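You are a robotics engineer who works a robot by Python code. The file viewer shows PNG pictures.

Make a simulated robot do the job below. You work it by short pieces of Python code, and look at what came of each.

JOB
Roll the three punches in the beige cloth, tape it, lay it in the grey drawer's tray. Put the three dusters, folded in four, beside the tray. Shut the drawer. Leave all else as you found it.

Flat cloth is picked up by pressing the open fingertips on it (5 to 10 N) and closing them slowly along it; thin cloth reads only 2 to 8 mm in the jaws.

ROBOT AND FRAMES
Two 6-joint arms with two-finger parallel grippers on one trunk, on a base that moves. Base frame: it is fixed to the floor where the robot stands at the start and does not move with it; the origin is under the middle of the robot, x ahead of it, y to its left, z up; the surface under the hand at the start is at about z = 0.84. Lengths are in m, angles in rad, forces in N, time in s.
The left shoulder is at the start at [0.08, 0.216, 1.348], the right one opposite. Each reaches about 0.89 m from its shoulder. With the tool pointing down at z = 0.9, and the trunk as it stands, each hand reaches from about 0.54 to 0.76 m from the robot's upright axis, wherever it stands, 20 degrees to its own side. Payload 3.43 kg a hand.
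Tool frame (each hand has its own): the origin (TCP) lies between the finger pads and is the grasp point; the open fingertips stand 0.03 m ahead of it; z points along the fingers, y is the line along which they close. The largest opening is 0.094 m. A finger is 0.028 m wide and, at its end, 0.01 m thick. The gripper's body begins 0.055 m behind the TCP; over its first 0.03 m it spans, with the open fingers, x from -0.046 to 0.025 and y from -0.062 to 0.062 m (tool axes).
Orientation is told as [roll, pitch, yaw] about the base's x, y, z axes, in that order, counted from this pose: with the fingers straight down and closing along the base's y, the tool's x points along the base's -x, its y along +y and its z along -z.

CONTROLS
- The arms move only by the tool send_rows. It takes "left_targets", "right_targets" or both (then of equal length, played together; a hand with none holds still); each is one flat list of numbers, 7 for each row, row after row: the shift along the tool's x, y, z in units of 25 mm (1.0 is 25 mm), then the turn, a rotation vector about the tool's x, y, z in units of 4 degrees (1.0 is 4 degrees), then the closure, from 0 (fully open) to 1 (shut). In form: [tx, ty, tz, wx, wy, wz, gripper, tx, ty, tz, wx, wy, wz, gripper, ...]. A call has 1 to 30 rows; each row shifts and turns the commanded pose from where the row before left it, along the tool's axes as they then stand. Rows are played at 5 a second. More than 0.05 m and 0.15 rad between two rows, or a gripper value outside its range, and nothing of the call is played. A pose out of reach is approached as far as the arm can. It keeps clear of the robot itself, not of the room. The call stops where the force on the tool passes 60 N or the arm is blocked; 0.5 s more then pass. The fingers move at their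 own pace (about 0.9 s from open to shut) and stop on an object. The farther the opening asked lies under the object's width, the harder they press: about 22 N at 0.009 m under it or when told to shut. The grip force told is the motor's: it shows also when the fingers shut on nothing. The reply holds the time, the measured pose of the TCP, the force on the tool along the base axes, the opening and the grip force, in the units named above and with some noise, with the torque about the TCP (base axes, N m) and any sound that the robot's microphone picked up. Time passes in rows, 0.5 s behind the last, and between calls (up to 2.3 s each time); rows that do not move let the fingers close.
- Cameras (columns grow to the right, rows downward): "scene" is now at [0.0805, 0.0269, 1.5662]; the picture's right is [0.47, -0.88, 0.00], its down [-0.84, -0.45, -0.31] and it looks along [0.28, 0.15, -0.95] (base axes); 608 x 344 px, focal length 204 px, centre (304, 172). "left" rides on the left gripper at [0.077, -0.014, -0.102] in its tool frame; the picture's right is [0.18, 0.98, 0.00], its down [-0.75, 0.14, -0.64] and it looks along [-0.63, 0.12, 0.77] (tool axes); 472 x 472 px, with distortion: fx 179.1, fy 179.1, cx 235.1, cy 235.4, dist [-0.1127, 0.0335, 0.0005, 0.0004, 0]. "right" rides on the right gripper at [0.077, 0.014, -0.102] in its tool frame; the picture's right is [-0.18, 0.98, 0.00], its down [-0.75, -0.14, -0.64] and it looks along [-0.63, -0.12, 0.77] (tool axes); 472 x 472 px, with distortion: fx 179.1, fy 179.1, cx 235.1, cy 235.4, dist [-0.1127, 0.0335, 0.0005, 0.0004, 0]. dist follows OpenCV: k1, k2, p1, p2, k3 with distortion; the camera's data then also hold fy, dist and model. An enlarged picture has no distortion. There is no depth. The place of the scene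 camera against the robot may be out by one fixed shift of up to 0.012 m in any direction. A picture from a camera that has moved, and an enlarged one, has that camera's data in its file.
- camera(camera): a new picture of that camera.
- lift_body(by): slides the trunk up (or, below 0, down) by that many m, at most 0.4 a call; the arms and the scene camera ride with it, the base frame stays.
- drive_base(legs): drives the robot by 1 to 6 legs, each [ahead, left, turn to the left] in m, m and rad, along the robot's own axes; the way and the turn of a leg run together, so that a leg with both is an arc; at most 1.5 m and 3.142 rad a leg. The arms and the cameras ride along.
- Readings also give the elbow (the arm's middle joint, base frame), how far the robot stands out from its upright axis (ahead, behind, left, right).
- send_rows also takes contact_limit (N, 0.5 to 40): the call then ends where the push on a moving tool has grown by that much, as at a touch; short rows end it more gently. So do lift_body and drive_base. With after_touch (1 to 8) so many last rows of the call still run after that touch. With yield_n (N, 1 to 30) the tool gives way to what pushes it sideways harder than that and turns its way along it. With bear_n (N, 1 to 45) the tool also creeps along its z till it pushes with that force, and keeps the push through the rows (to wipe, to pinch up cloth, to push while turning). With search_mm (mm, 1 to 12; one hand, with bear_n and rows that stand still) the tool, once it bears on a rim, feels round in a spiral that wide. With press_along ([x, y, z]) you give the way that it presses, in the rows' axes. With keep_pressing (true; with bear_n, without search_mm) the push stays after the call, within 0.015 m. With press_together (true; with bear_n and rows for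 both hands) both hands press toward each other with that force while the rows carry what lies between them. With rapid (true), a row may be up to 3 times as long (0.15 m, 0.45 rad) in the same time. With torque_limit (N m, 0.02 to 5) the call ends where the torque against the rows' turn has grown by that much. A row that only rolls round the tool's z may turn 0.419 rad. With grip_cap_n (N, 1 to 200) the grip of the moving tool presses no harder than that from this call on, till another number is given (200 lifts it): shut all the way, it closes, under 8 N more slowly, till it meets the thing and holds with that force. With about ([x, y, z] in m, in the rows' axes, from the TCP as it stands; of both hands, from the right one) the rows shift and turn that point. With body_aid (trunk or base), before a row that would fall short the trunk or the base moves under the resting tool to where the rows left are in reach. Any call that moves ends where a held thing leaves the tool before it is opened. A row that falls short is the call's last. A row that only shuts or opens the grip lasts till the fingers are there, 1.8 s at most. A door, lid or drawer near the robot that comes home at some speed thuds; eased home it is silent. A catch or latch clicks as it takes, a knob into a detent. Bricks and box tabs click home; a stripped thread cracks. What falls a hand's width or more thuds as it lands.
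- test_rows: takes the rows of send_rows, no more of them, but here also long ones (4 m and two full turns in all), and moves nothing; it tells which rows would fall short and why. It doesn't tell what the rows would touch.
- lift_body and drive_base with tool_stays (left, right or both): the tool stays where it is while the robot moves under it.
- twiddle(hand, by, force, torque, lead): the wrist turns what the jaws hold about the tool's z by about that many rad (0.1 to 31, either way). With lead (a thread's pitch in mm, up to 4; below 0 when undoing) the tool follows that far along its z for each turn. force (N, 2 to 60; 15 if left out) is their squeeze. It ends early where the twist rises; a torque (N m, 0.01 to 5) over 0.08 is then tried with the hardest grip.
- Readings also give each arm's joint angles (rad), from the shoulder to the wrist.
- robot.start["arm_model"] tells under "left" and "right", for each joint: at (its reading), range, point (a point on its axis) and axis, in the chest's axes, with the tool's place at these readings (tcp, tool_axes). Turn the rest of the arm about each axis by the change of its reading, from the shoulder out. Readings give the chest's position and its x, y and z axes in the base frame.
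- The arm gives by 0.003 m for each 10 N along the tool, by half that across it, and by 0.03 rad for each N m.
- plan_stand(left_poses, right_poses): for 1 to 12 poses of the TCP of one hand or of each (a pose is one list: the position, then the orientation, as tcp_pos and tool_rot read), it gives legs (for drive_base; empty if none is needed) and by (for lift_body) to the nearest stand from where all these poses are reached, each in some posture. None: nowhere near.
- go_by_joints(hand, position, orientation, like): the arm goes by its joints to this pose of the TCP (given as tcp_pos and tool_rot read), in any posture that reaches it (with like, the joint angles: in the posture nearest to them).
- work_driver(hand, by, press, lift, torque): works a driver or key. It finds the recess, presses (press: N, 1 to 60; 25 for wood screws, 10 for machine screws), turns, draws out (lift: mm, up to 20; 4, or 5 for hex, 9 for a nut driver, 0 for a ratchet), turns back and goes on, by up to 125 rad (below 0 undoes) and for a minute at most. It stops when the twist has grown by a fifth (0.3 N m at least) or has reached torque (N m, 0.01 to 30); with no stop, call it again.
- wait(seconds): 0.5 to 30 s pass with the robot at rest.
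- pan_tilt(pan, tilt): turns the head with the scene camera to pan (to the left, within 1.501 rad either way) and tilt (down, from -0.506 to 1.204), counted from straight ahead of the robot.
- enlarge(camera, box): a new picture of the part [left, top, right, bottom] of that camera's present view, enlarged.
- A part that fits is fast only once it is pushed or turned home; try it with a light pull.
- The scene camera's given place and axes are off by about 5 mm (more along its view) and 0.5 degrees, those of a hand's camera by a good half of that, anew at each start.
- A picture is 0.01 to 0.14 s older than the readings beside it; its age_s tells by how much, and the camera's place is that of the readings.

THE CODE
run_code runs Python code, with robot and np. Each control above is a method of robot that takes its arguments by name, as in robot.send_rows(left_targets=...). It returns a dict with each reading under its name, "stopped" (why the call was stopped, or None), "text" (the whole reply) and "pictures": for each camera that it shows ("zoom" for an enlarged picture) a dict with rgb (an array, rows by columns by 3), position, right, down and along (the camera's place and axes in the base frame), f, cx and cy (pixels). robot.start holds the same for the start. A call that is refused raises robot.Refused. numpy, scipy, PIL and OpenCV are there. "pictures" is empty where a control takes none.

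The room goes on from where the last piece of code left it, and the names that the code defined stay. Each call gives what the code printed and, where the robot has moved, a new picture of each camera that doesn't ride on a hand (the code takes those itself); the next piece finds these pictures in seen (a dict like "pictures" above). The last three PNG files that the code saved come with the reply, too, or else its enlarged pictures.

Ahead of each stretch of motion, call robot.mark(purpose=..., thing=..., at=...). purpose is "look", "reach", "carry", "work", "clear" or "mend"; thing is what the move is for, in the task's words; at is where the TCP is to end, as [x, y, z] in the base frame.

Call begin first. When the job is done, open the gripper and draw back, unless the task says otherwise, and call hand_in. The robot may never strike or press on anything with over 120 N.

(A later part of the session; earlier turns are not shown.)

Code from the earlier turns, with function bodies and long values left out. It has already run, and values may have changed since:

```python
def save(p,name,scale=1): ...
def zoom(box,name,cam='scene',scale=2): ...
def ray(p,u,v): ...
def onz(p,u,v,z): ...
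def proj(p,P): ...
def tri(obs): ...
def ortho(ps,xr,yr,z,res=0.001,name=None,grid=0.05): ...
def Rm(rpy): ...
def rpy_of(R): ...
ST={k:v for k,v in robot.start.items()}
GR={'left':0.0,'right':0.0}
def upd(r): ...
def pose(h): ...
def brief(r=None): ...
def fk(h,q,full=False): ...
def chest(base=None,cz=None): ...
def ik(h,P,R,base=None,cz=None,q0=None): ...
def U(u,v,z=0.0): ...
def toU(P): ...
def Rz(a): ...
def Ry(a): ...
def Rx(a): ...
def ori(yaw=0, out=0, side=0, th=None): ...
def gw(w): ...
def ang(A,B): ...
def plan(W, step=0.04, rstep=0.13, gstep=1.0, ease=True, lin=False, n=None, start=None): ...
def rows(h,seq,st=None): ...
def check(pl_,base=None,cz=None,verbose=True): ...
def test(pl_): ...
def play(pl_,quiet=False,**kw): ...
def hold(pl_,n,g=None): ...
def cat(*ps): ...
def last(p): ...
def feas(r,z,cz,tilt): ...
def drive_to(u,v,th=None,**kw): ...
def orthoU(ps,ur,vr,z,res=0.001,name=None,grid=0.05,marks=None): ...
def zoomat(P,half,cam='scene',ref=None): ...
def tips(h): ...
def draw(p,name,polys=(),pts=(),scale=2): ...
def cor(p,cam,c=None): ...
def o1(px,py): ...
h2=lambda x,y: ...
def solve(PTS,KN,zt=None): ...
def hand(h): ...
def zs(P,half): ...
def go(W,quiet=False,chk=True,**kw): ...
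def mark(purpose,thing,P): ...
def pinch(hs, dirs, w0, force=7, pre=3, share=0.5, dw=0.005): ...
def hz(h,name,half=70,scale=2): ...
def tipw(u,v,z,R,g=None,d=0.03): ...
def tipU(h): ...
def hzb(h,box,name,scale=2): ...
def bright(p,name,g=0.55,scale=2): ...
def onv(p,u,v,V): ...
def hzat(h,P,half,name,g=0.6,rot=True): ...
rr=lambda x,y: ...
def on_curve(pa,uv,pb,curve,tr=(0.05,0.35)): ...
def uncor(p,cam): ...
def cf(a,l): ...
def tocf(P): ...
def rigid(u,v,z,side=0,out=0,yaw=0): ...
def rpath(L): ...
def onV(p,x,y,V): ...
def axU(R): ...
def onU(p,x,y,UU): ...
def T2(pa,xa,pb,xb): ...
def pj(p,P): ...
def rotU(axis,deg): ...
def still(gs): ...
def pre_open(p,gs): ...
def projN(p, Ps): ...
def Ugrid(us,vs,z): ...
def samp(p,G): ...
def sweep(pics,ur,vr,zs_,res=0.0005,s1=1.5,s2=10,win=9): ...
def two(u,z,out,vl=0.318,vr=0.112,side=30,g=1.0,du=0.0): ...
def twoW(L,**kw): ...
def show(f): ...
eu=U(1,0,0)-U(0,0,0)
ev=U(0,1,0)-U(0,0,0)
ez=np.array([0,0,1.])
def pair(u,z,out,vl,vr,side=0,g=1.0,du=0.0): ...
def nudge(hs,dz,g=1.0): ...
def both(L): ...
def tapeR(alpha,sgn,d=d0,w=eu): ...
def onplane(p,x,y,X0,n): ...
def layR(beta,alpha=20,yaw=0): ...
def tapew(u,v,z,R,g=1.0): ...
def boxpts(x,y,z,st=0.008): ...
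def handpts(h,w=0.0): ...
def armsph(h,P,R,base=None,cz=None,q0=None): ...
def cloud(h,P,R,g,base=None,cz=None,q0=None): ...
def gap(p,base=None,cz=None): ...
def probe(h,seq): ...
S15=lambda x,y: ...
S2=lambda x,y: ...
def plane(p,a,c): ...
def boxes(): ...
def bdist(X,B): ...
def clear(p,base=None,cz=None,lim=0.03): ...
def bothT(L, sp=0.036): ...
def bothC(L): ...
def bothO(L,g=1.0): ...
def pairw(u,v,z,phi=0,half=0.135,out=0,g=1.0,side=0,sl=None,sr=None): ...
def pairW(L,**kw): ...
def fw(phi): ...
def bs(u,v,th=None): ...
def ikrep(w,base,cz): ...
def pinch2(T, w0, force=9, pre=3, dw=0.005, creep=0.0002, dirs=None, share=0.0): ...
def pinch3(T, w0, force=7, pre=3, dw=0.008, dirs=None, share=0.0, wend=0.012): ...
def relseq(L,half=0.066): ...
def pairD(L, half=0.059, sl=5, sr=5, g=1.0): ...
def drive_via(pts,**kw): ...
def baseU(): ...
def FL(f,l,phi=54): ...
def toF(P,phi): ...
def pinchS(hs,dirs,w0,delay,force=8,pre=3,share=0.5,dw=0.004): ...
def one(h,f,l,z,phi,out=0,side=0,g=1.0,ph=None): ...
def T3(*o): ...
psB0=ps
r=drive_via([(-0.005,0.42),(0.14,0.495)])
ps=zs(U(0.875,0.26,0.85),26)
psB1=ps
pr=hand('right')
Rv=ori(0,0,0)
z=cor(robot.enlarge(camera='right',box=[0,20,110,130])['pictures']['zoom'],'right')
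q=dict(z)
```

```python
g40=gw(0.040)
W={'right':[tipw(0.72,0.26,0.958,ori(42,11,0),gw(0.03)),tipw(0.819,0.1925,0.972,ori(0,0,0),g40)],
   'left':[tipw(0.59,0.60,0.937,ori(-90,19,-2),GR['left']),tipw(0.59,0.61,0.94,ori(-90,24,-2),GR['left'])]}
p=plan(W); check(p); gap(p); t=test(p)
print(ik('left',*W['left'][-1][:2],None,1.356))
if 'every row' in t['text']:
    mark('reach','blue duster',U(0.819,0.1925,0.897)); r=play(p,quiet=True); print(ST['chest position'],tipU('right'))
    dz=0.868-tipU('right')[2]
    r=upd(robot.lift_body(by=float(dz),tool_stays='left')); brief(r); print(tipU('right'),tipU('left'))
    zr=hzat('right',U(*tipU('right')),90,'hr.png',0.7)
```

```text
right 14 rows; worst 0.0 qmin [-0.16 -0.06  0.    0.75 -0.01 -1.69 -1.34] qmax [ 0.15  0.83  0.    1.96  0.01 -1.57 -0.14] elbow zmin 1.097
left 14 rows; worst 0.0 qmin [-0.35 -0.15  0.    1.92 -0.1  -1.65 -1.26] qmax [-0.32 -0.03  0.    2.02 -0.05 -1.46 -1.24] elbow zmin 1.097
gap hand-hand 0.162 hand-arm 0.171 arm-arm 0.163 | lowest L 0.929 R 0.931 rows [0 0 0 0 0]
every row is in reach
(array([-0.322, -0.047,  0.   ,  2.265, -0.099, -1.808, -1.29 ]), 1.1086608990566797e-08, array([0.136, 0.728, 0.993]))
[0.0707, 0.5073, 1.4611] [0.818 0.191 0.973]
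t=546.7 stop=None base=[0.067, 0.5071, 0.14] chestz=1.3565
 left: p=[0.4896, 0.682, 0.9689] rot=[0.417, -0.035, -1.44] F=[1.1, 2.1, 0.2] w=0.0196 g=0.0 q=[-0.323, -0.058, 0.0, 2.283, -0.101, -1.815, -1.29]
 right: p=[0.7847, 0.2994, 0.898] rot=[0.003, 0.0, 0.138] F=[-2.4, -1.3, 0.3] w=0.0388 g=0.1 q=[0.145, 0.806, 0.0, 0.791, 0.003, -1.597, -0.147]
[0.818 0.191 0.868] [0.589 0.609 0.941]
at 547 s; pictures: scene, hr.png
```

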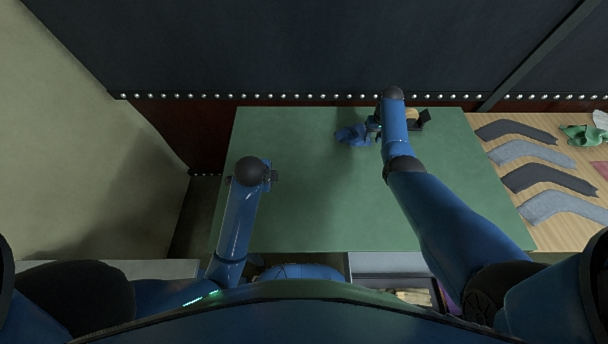

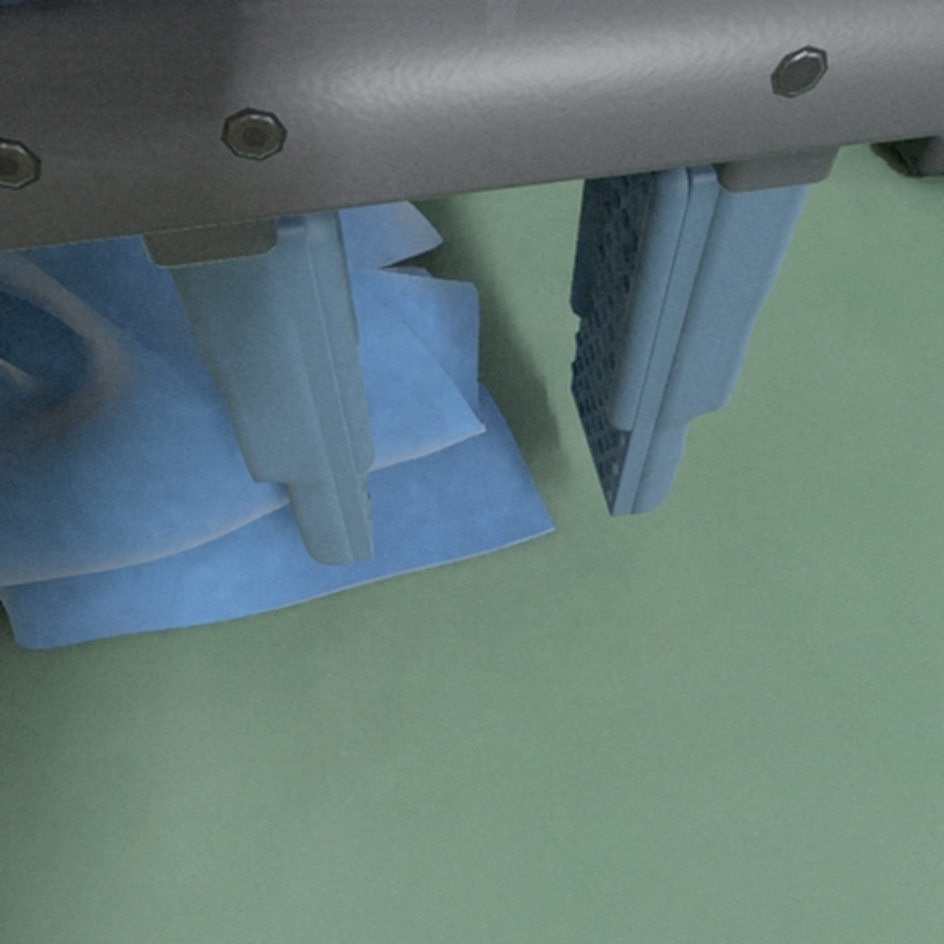

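```python
print('corner',toU(onz(zr,*rr(554,530),0.8415)),T3((psB1,*S15(757,458)),(zr,*rr(554,530))))
print('near edge',[toU(onz(zr,*rr(x,y),0.8415)).round(3) for x,y in[(450,560),(330,592),(200,625),(30,650)]])
print('right edge',[toU(onz(zr,*rr(x,y),0.8415)).round(3) for x,y in[(520,455),(483,385)]])
print('tip1',T3((psB1,*S15(721,376)),(zr,*rr(485,430))),'tip2',T3((psB1,*S15(723,268)),(zr,*rr(477,285))),'tip3',T3((psB1,*S15(683,216)),(zr,*rr(443,241))))
print('over fold',[toU(onz(zr,*rr(x,y),0.849)).round(3) for x,y in[(485,430),(430,453),(375,470),(285,505),(200,545),(100,572)]])
print('over fold scene',[toU(onz(psB1,*S15(x,y),0.849)).round(3) for x,y in[(721,376),(660,390),(600,400),(530,421),(450,426)]])
```

```text
corner [0.815 0.174 0.842] (array([0.816, 0.174, 0.841]), array([0.001, 0.001]))
near edge [array([0.812, 0.195, 0.842]), array([0.81 , 0.219, 0.842]), array([0.808, 0.243, 0.842]), array([0.809, 0.274, 0.842])]
right edge [array([0.833, 0.177, 0.842]), array([0.853, 0.181, 0.842])]
tip1 (array([0.837, 0.184, 0.849]), array([0.002, 0.002])) tip2 (array([0.878, 0.178, 0.848]), array([0., 0.])) tip3 (array([0.907, 0.182, 0.836]), array([0., 0.]))
over fold [array([0.836, 0.184, 0.849]), array([0.833, 0.196, 0.849]), array([0.831, 0.207, 0.849]), array([0.826, 0.225, 0.849]), array([0.821, 0.242, 0.849]), array([0.819, 0.26 , 0.849])]
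over fold scene [array([0.839, 0.184, 0.849]), array([0.834, 0.202, 0.849]), array([0.831, 0.219, 0.849]), array([0.823, 0.24 , 0.849]), array([0.822, 0.263, 0.849])]
at 547 s; pictures: none, as the robot has not moved
```

```python
Rb=rotU('z',6)@ori(0,0,0.5)
p=plan({'right':[tipw(0.8165,0.1895,0.8442,Rb,g40)]},step=0.012); t=test(p)
if 'every row' in t['text']:
    mark('reach','blue duster',p['right'][-1][0]); play(p,quiet=True); print(tipU('right'))
    dl=rotU('z',6)@ev
    mark('work','blue duster',pose('right')[0]+dl*0.018)
    r=pinchS(['right'],[dl],0.040,[0])
    zr=hzat('right',U(*tipU('right')),70,'hr.png',0.7); print(tipU('right'))
```

```text
every row is in reach
[0.817 0.19  0.844]
t=550.6 stop=None base=[0.067, 0.507, 0.14] chestz=1.3567
 left: p=[0.4885, 0.682, 0.9685] rot=[0.419, -0.035, -1.44] F=[1.2, 1.9, -0.4] w=0.0196 g=0.1 q=[-0.323, -0.059, 0.0, 2.281, -0.101, -1.812, -1.29]
 right: p=[0.7801, 0.3151, 0.8711] rot=[0.005, -0.007, 0.237] F=[-3.3, -5.8, 8.0] w=0.0036 g=4.7 q=[0.12, 0.801, 0.0, 0.71, 0.007, -1.506, -0.222]
  | right joints allow a turn about the tool's z of: [3.142, -2.793]
[0.816 0.207 0.841]
at 551 s; pictures: scene, hr.png
```

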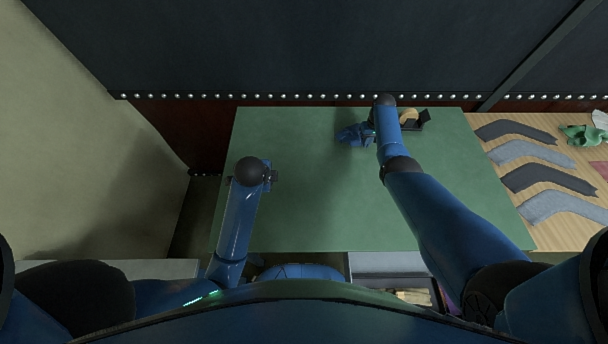

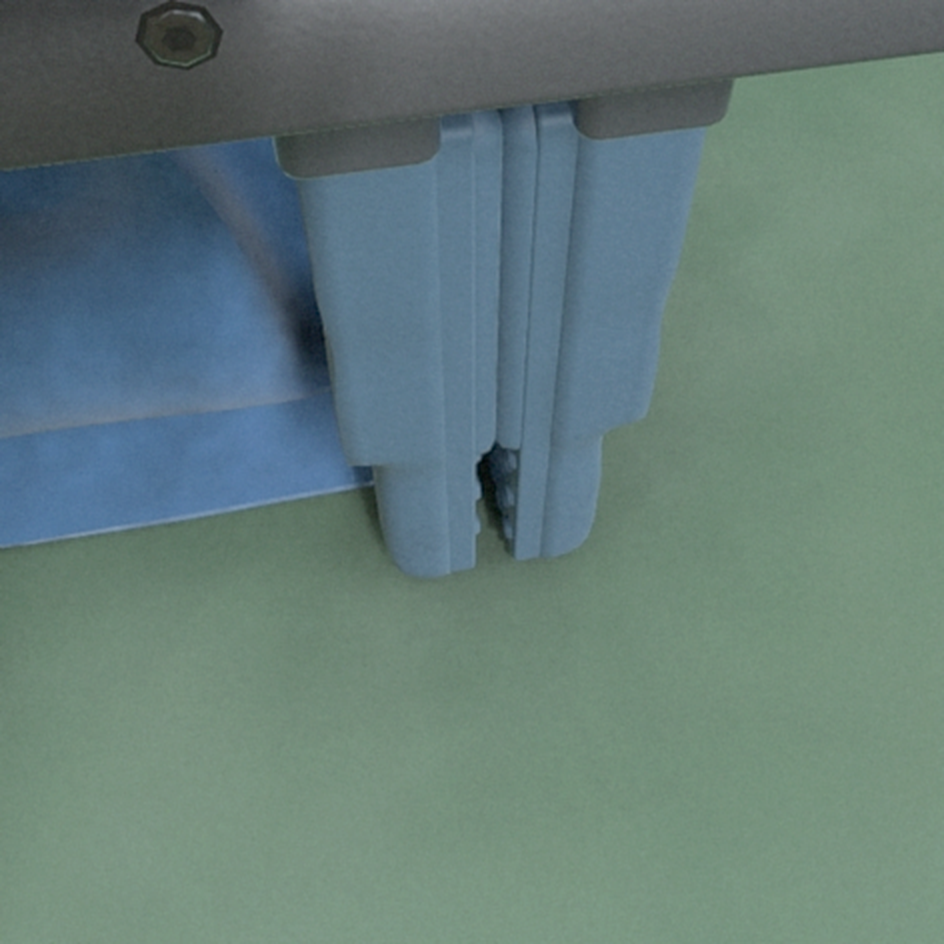

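```python
print([toU(onz(zr,*rr(x,y),0.8415)).round(3) for x,y in[(370,485),(200,515),(0,547)]])
ps=zs(U(0.85,0.24,0.85),26); bright(ps,'s.png',0.6,1.5)
zr=hzat('right',U(*tipU('right')),30,'hr.png',0.4)
zl=hzat('left',U(0.83,0.22,0.85),25,'hl.png',0.6)
```

```text
[array([0.813, 0.219, 0.842]), array([0.811, 0.241, 0.842]), array([0.808, 0.266, 0.842])]
at 551 s; pictures: s.png, hr.png, hl.png
```

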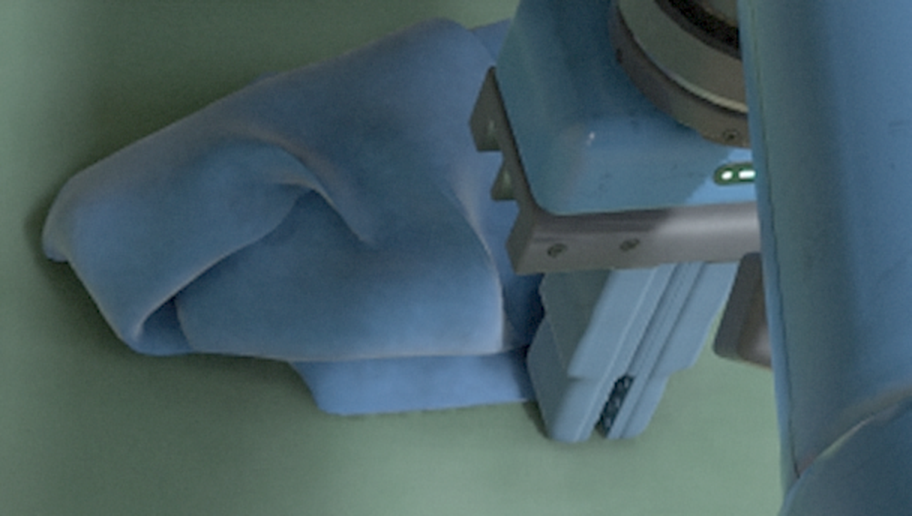

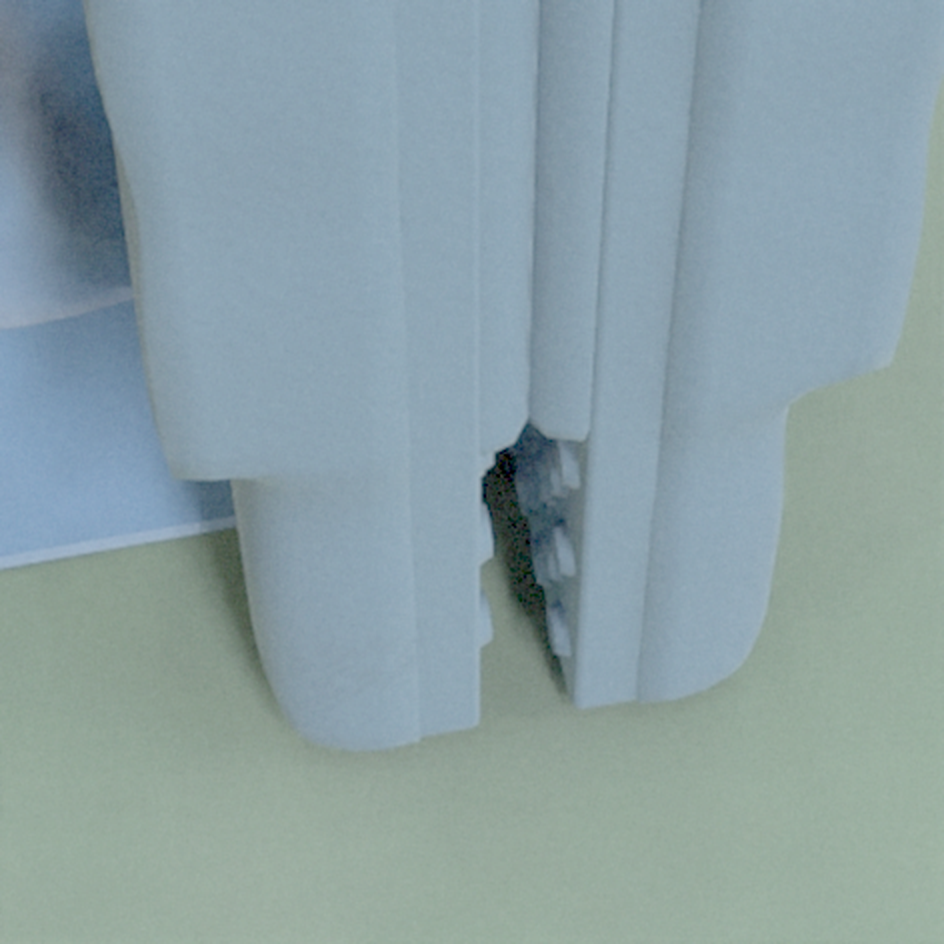

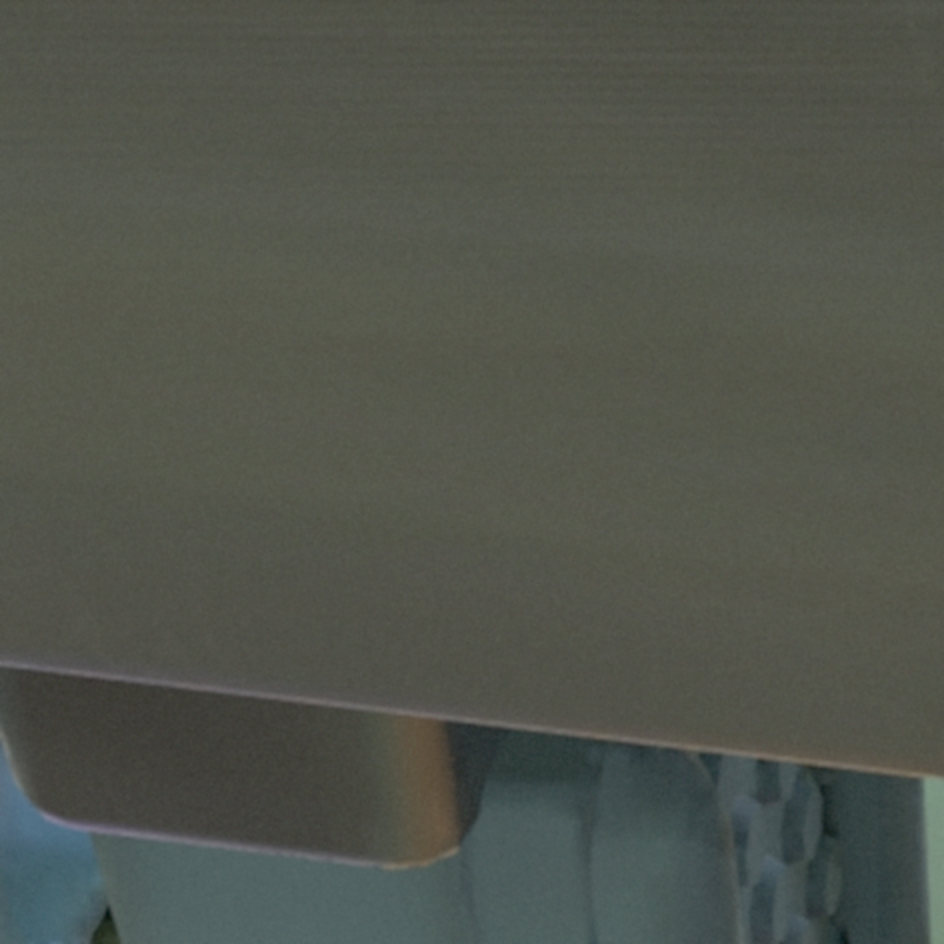

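```python
PR,RRc=pose('right')
mark('work','blue duster',PR+ez*0.03)
r=play({'right':[(PR+ez*z_,RRc,1.0) for z_ in(0.004,0.006,0.006)]},grip_cap_n=200)
if ST['right_gripper_force']>12:
    P,R=pose('right'); p=plan({'right':[(P+ez*0.03-eu*0.015,R,1.0)]},n=3); r=play(p)
ps=zs(U(0.85,0.24,0.85),30); bright(ps,'s.png',0.6,1.5)
zr=hzat('right',U(*tipU('right')),90,'hr.png',0.6)
```

```text
t=552.0 stop=None base=[0.0669, 0.5071, 0.14] chestz=1.3566
 left: p=[0.4894, 0.6821, 0.9682] rot=[0.417, -0.035, -1.44] F=[2.6, 1.5, -0.6] w=0.0196 g=0.0 q=[-0.323, -0.059, 0.0, 2.281, -0.099, -1.813, -1.29]
 right: p=[0.7797, 0.3153, 0.8726] rot=[0.005, -0.002, 0.239] F=[-2.4, -1.9, -1.9] w=0.0028 g=3.7 q=[0.12, 0.798, 0.0, 0.726, 0.005, -1.522, -0.223]
  | right joints allow a turn about the tool's z of: [3.142, -2.793]
at 552 s; pictures: scene, s.png, hr.png
```

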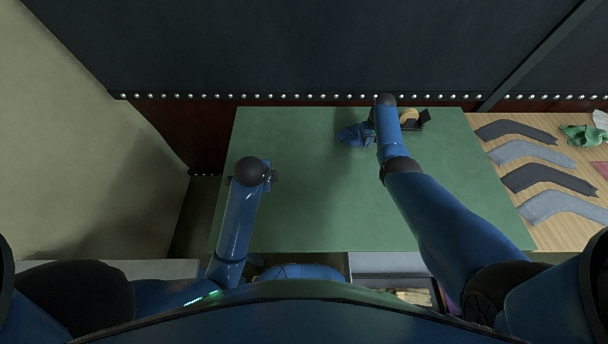

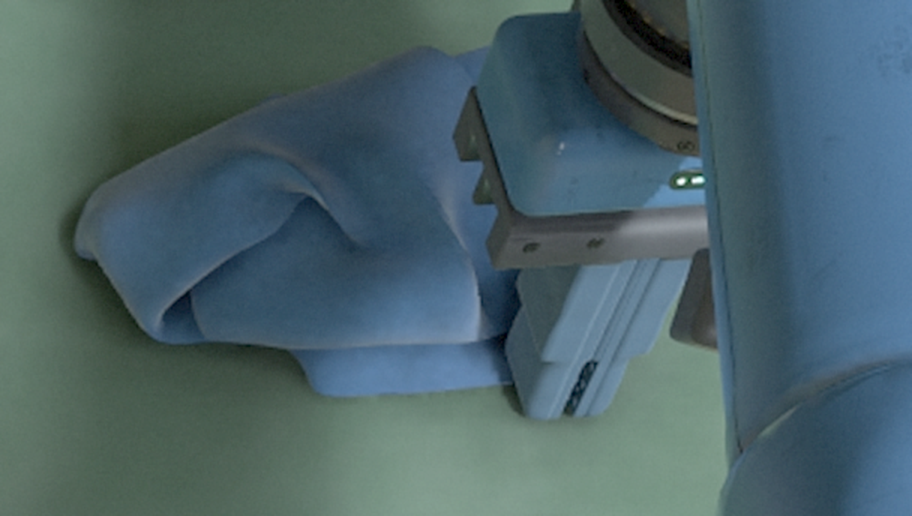

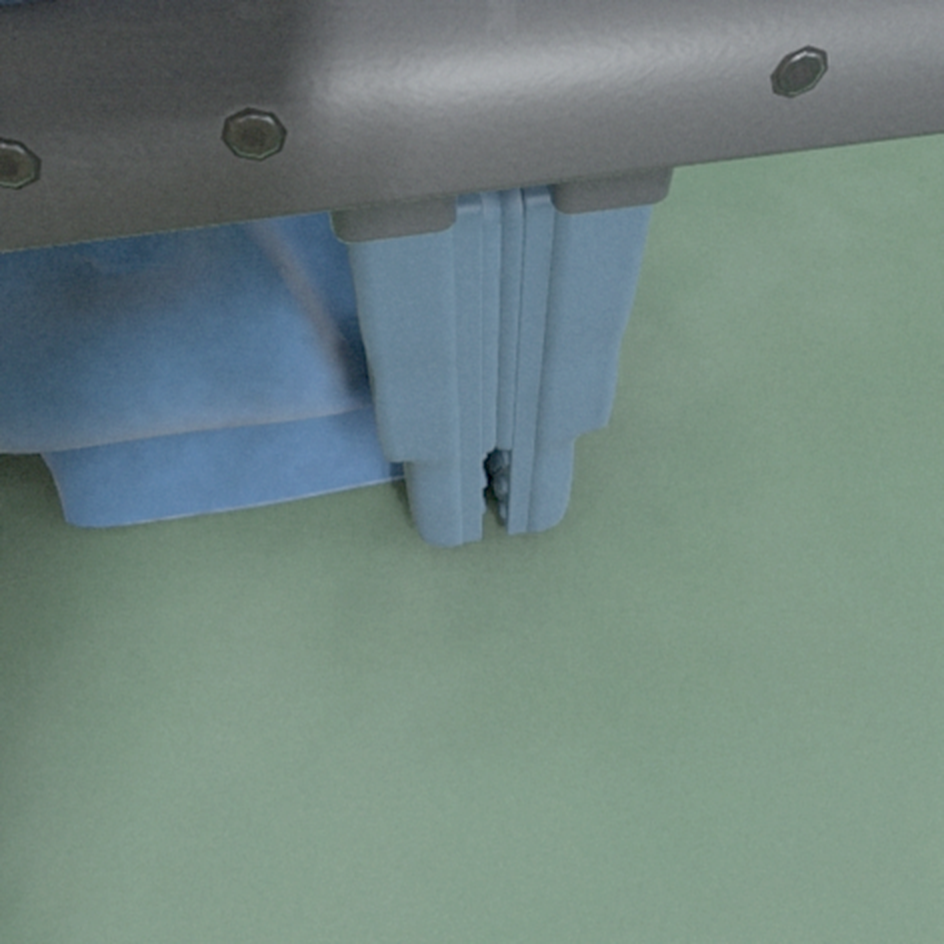

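```python
PR,RRc=pose('right')
r=play({'right':[(PR+ez*0.0015,RRc,gw(0.0085)),(PR+ez*0.0015,RRc,1.0),(PR+ez*0.0015,RRc,1.0)]},grip_cap_n=200)
if ST['right_gripper_force']>12:
    P,R=pose('right'); p=plan({'right':[(P+ez*0.03-eu*0.015,R,1.0)]},n=3); r=play(p)
ps=zs(U(0.85,0.24,0.85),30); bright(ps,'s.png',0.6,1.5)
zr=hzat('right',U(*tipU('right')),90,'hr.png',0.6)
```

```text
t=553.1 stop=None base=[0.067, 0.5071, 0.14] chestz=1.3566
 left: p=[0.4894, 0.6821, 0.9681] rot=[0.417, -0.035, -1.44] F=[2.8, 1.6, -0.6] w=0.0196 g=0.0 q=[-0.323, -0.059, 0.0, 2.281, -0.099, -1.812, -1.29]
 right: p=[0.7799, 0.3151, 0.8731] rot=[0.007, -0.002, 0.239] F=[-2.4, -2.1, -2.9] w=0.0024 g=22.8 q=[0.12, 0.799, 0.0, 0.724, 0.007, -1.524, -0.223]
  | right joints allow a turn about the tool's z of: [3.142, -2.793]
t=554.0 stop=None base=[0.0669, 0.5071, 0.14] chestz=1.3566
 left: p=[0.4893, 0.6821, 0.9681] rot=[0.417, -0.035, -1.44] F=[2.8, 1.4, -0.7] w=0.0196 g=0.0 q=[-0.323, -0.059, 0.0, 2.281, -0.099, -1.812, -1.29]
 right: p=[0.7649, 0.313, 0.9034] rot=[0.005, -0.002, 0.239] F=[-1.4, -1.3, -2.6] w=0.0024 g=22.1 q=[0.124, 0.717, 0.0, 0.972, 0.007, -1.688, -0.225]
  | right joints allow a turn about the tool's z of: [3.142, -2.793]
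at 554 s; pictures: scene, s.png, hr.png
```

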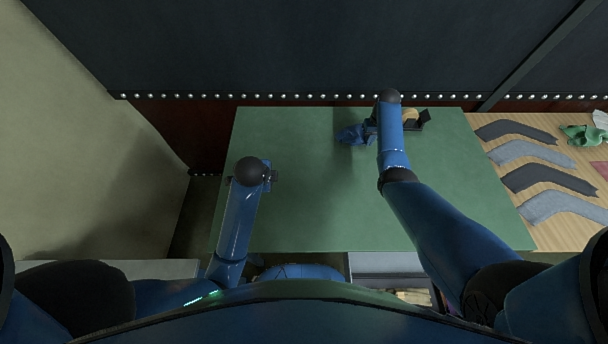

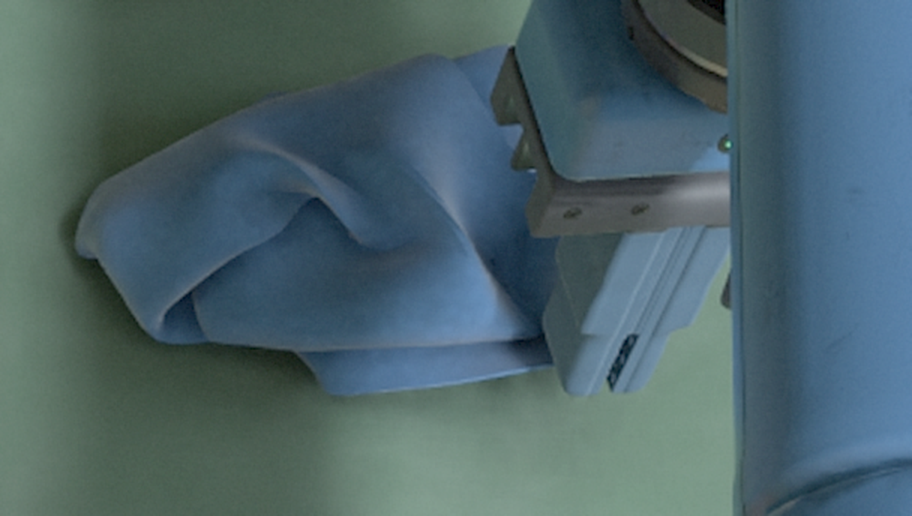

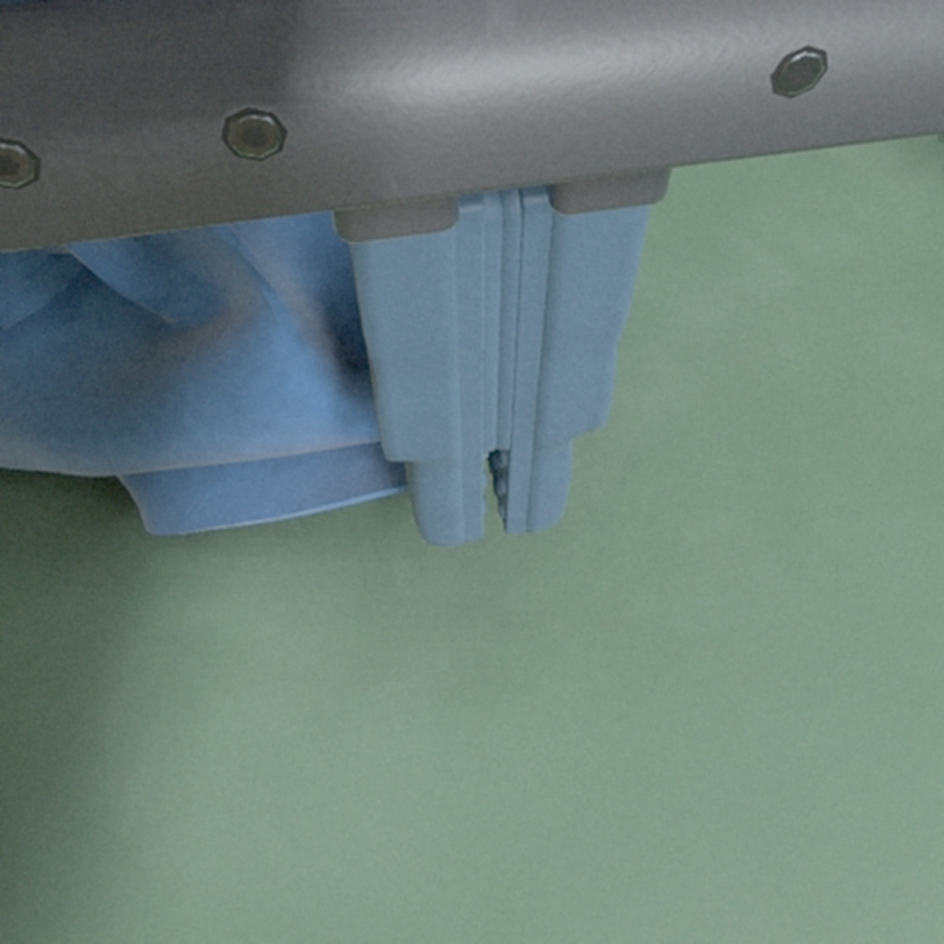

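```python
W={'right':[tipw(0.785,0.215,0.94,ori(22,9,0),1.0),tipw(0.73,0.29,1.04,ori(55,31,0),1.0),tipw(0.685,0.37,1.12,ori(90,50,0),1.0)]}
p=plan(W,step=0.03,rstep=0.11); check(p); gap(p); t=test(p)
if 'every row' in t['text']:
    mark('work','blue duster',p['right'][-1][0]); r=play(p)
    ps=zs(U(0.72,0.34,0.98),75); bright(ps,'s.png',0.7,1.5)
    pl=hand('left'); pr=hand('right'); bright(pl,'hl.png',0.7); bright(pr,'hr.png',0.7)
```

```text
right 17 rows; worst 0.0 qmin [-0.3   0.22  0.    1.05 -0.24 -1.89 -1.42] qmax [ 0.13  0.7   0.    2.41  0.01 -1.72 -0.28] elbow zmin 1.012
gap hand-hand 0.179 hand-arm 0.165 arm-arm 0.172 | lowest L 0.932 R 0.886 rows [16 16 16  0  0]
every row is in reach
t=558.0 stop=None base=[0.067, 0.5071, 0.14] chestz=1.3566
 left: p=[0.4895, 0.6821, 0.968] rot=[0.417, -0.035, -1.44] F=[2.8, 1.6, -0.6] w=0.0196 g=0.1 q=[-0.323, -0.059, 0.0, 2.281, -0.099, -1.812, -1.29]
 right: p=[0.6066, 0.4562, 1.1398] rot=[-0.876, 0.0, 1.707] F=[-3.2, 0.6, -1.5] w=0.0024 g=21.7 q=[-0.312, 0.22, 0.0, 2.417, -0.243, -1.78, -1.419]
  | right joints allow a turn about the tool's z of: [4.363, -1.571]
at 559 s; pictures: scene, s.png, hl.png, hr.png
```

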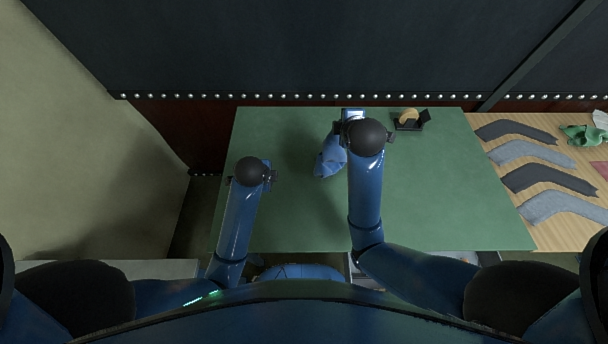

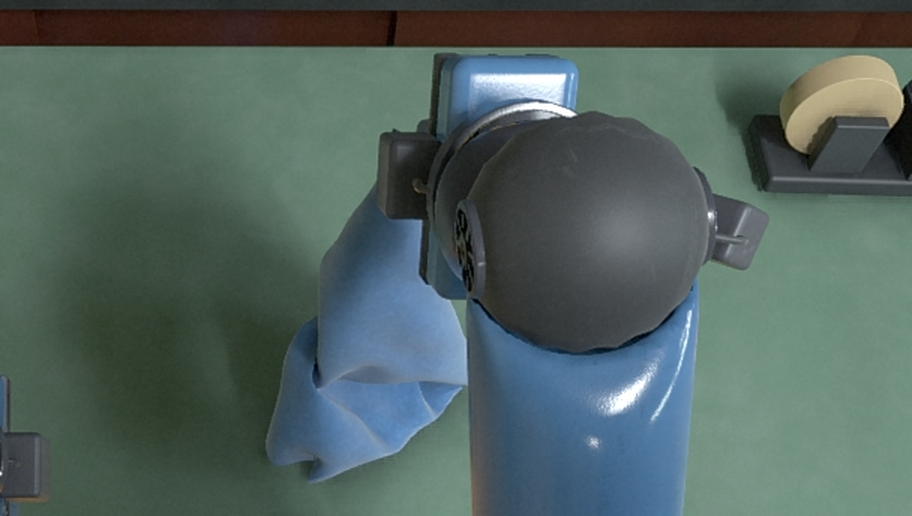

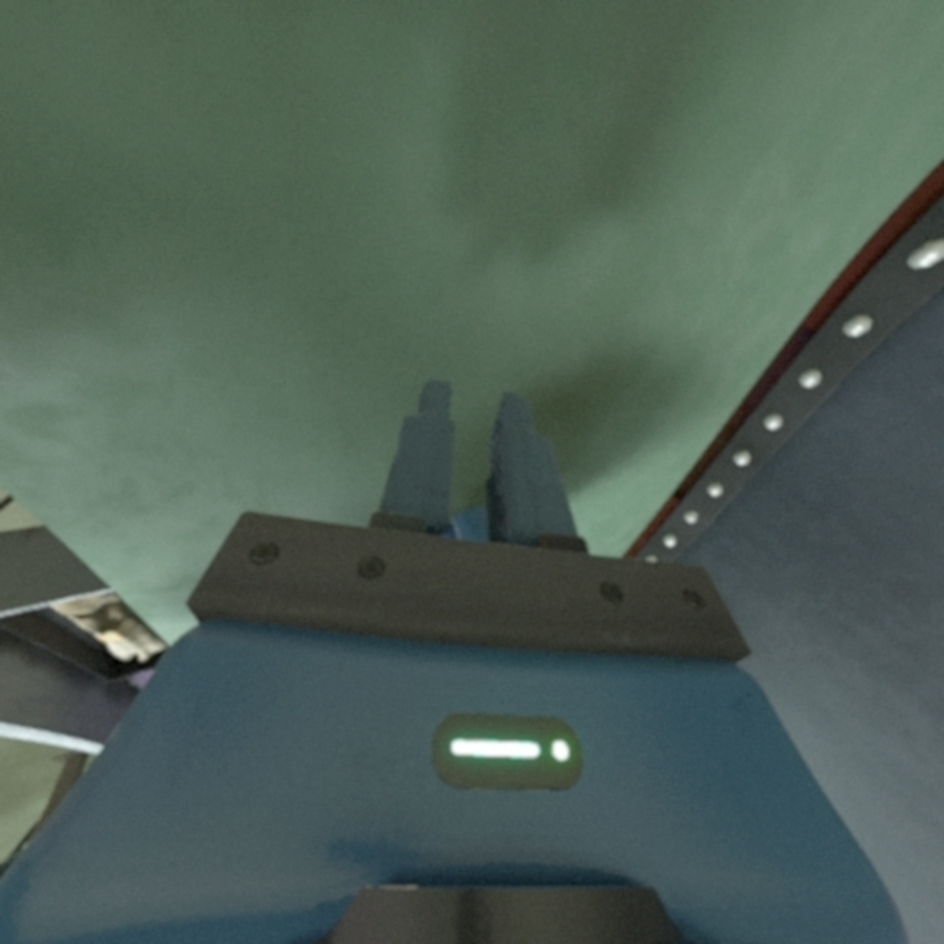

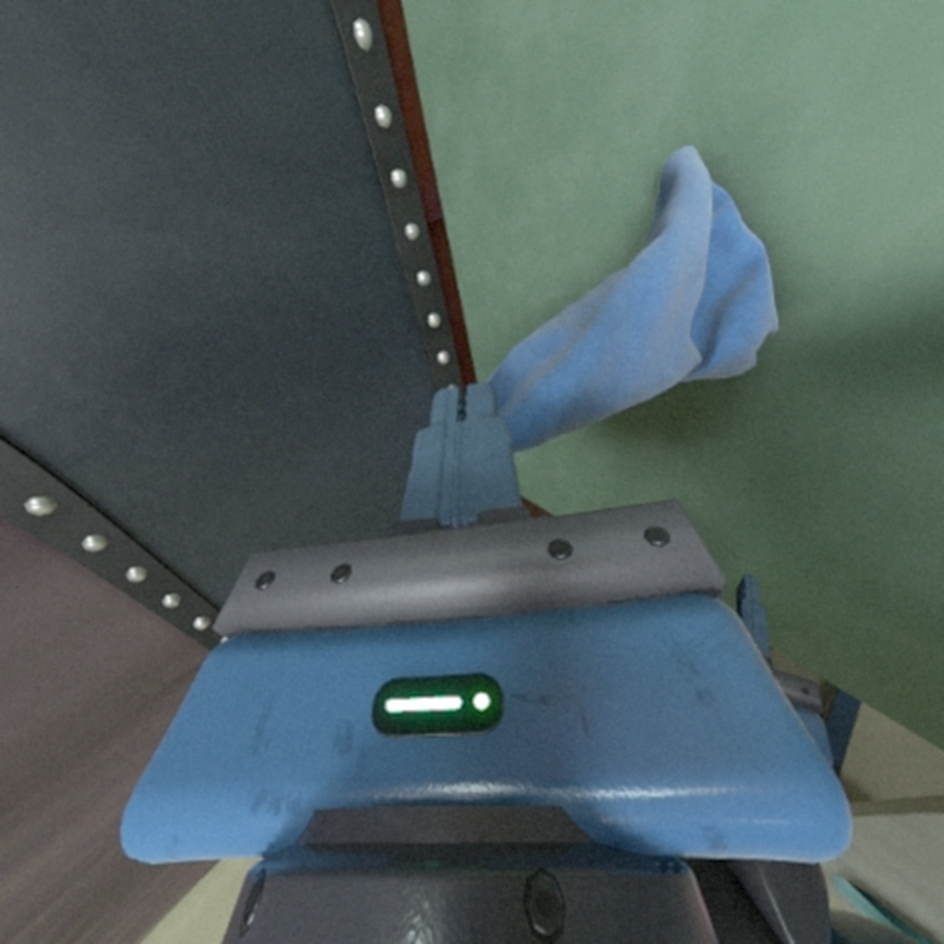

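```python
ps=zs(U(0.69,0.39,0.95),45); bright(ps,'s.png',0.8,1.5)
z=cor(robot.enlarge(camera='right',box=[225,55,405,235])['pictures']['zoom'],'right'); q=dict(z); q['rgb']=np.rot90(np.asarray(z['rgb']),2); bright(q,'hr.png',0.9); zr=z
print(tipU('right'))
```

```text
[0.686 0.37  1.121]
at 559 s; pictures: s.png, hr.png
```

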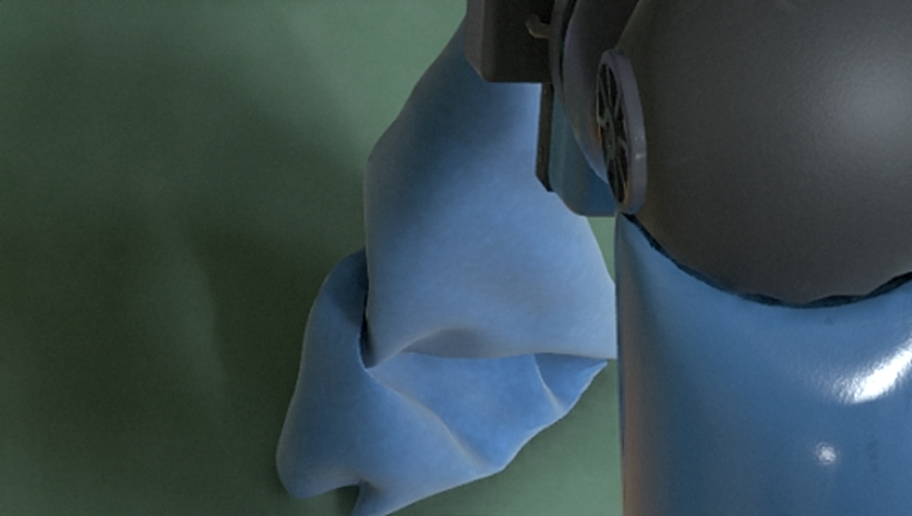

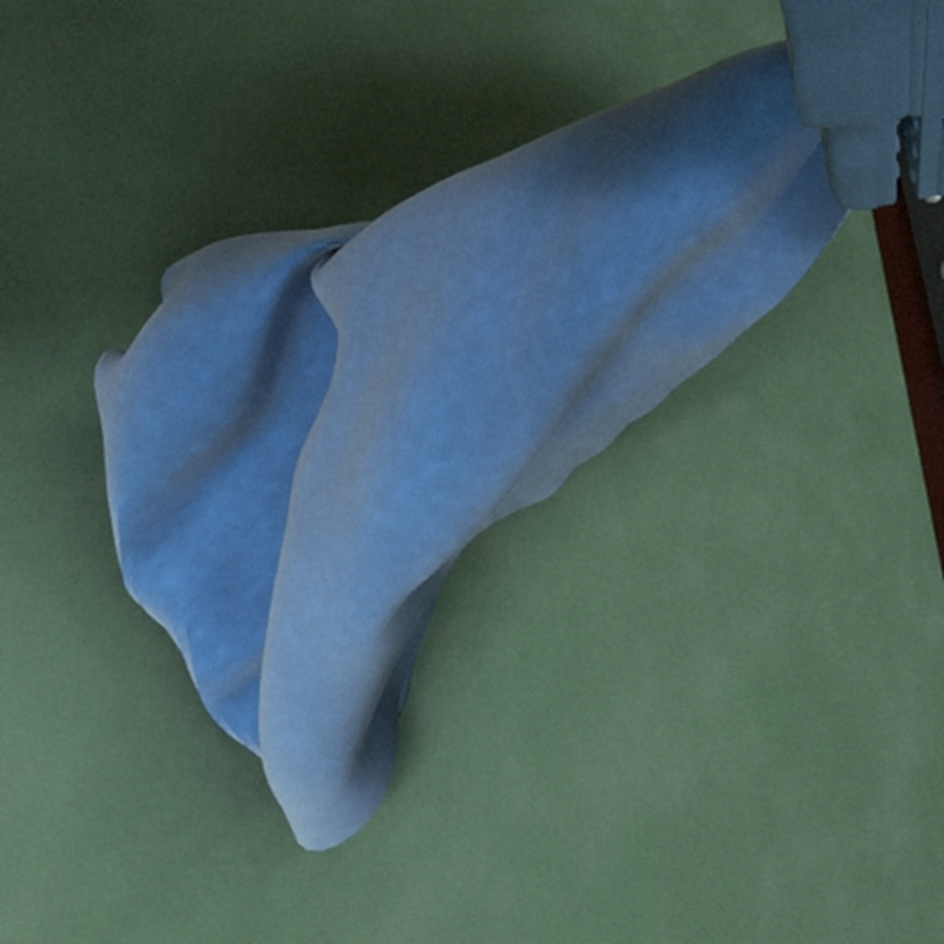

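```python
mark('work','blue duster',pose('right')[0]+ez*0.145)
r=upd(robot.lift_body(by=0.145)); brief(r); print(tipU('right'),tipU('left'))
ps=zs(U(0.69,0.39,1.05),55); bright(ps,'s.png',0.8,1.5)
z=cor(robot.enlarge(camera='right',box=[225,55,405,235])['pictures']['zoom'],'right'); q=dict(z); q['rgb']=np.rot90(np.asarray(z['rgb']),2); bright(q,'hr.png',0.9); zr=z
pl=hand('left'); bright(pl,'hl.png',0.7)
```

```text
t=561.1 stop=None base=[0.0669, 0.5071, 0.14] chestz=1.5014
 left: p=[0.4894, 0.6821, 1.1124] rot=[0.417, -0.035, -1.44] F=[1.4, 0.9, 0.1] w=0.0196 g=0.1 q=[-0.323, -0.059, 0.0, 2.279, -0.099, -1.81, -1.29]
 right: p=[0.606, 0.4559, 1.2842] rot=[-0.874, -0.002, 1.705] F=[-3.7, 3.6, -0.2] w=0.0024 g=21.6 q=[-0.312, 0.218, 0.0, 2.417, -0.243, -1.78, -1.417]
[0.685 0.37  1.265] [0.589 0.609 1.085]
at 563 s; pictures: scene, s.png, hr.png, hl.png
```

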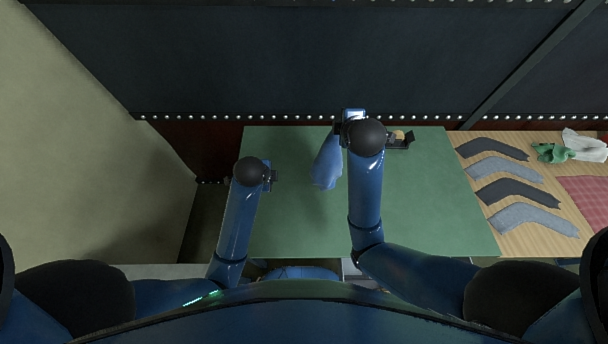

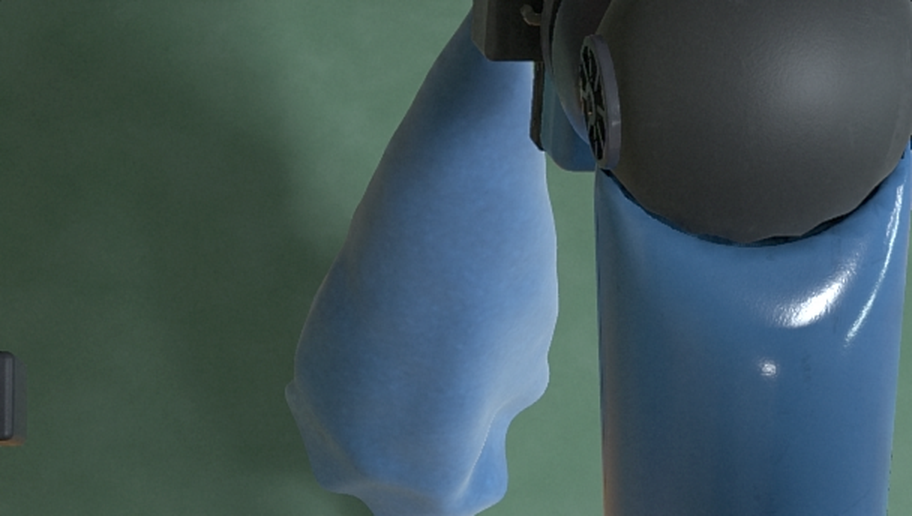

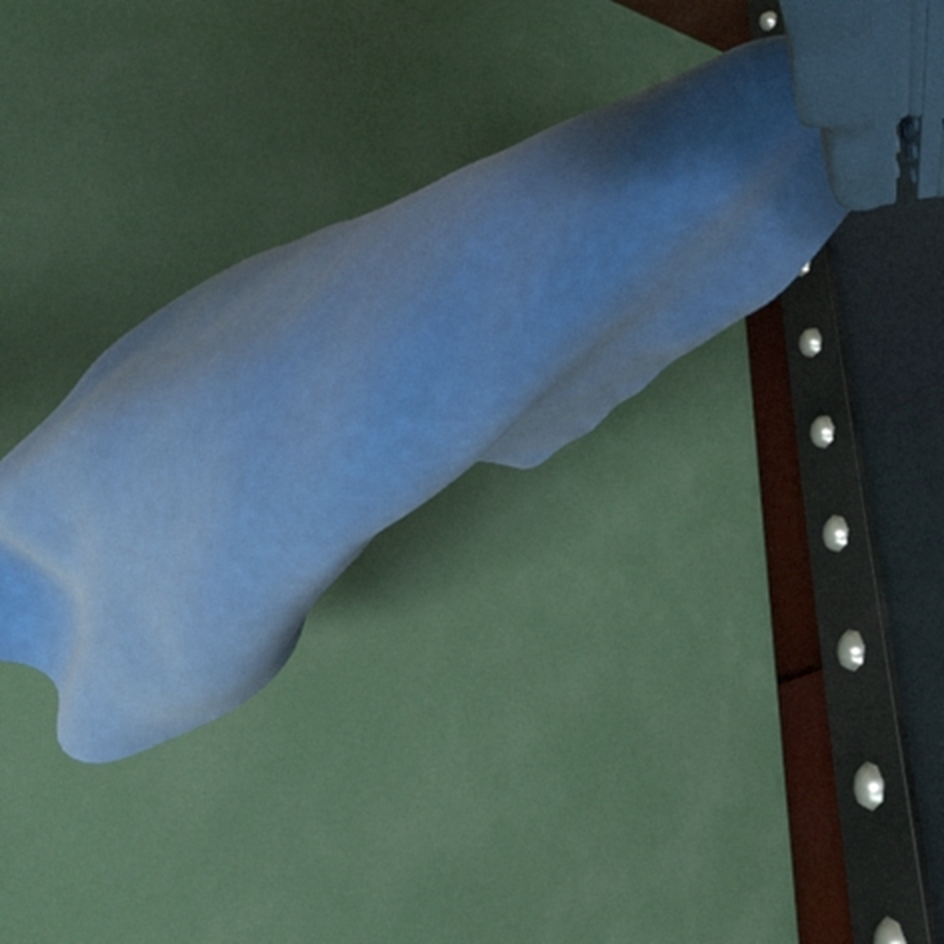

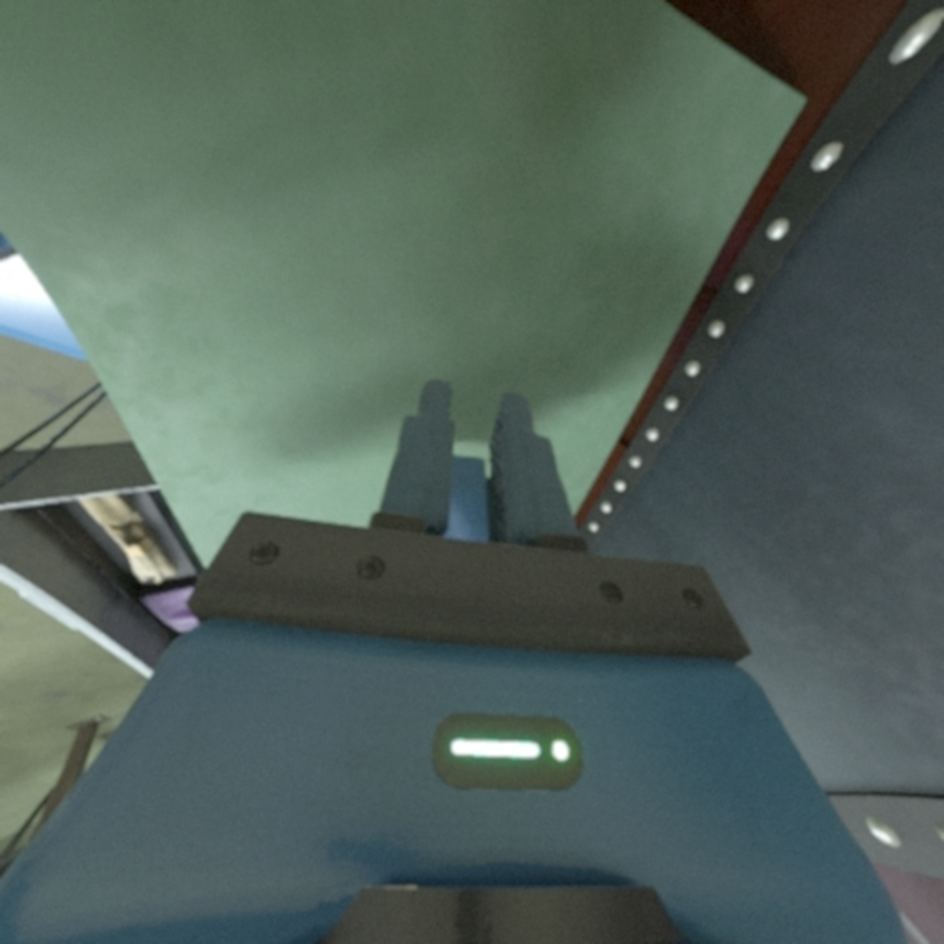

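```python
ps=zs(U(0.68,0.41,0.93),45); bright(ps,'s.png',0.8,1.5)
z=cor(robot.enlarge(camera='right',box=[290,50,450,210])['pictures']['zoom'],'right'); q=dict(z); q['rgb']=np.rot90(np.asarray(z['rgb']),2); bright(q,'hr.png',0.9); zr=z
z=cor(robot.enlarge(camera='left',box=[205,215,265,275])['pictures']['zoom'],'left'); q=dict(z); q['rgb']=np.rot90(np.asarray(z['rgb']),2); bright(q,'hl.png',0.7); zl=z
```

```text
at 564 s; pictures: s.png, hr.png, hl.png
```

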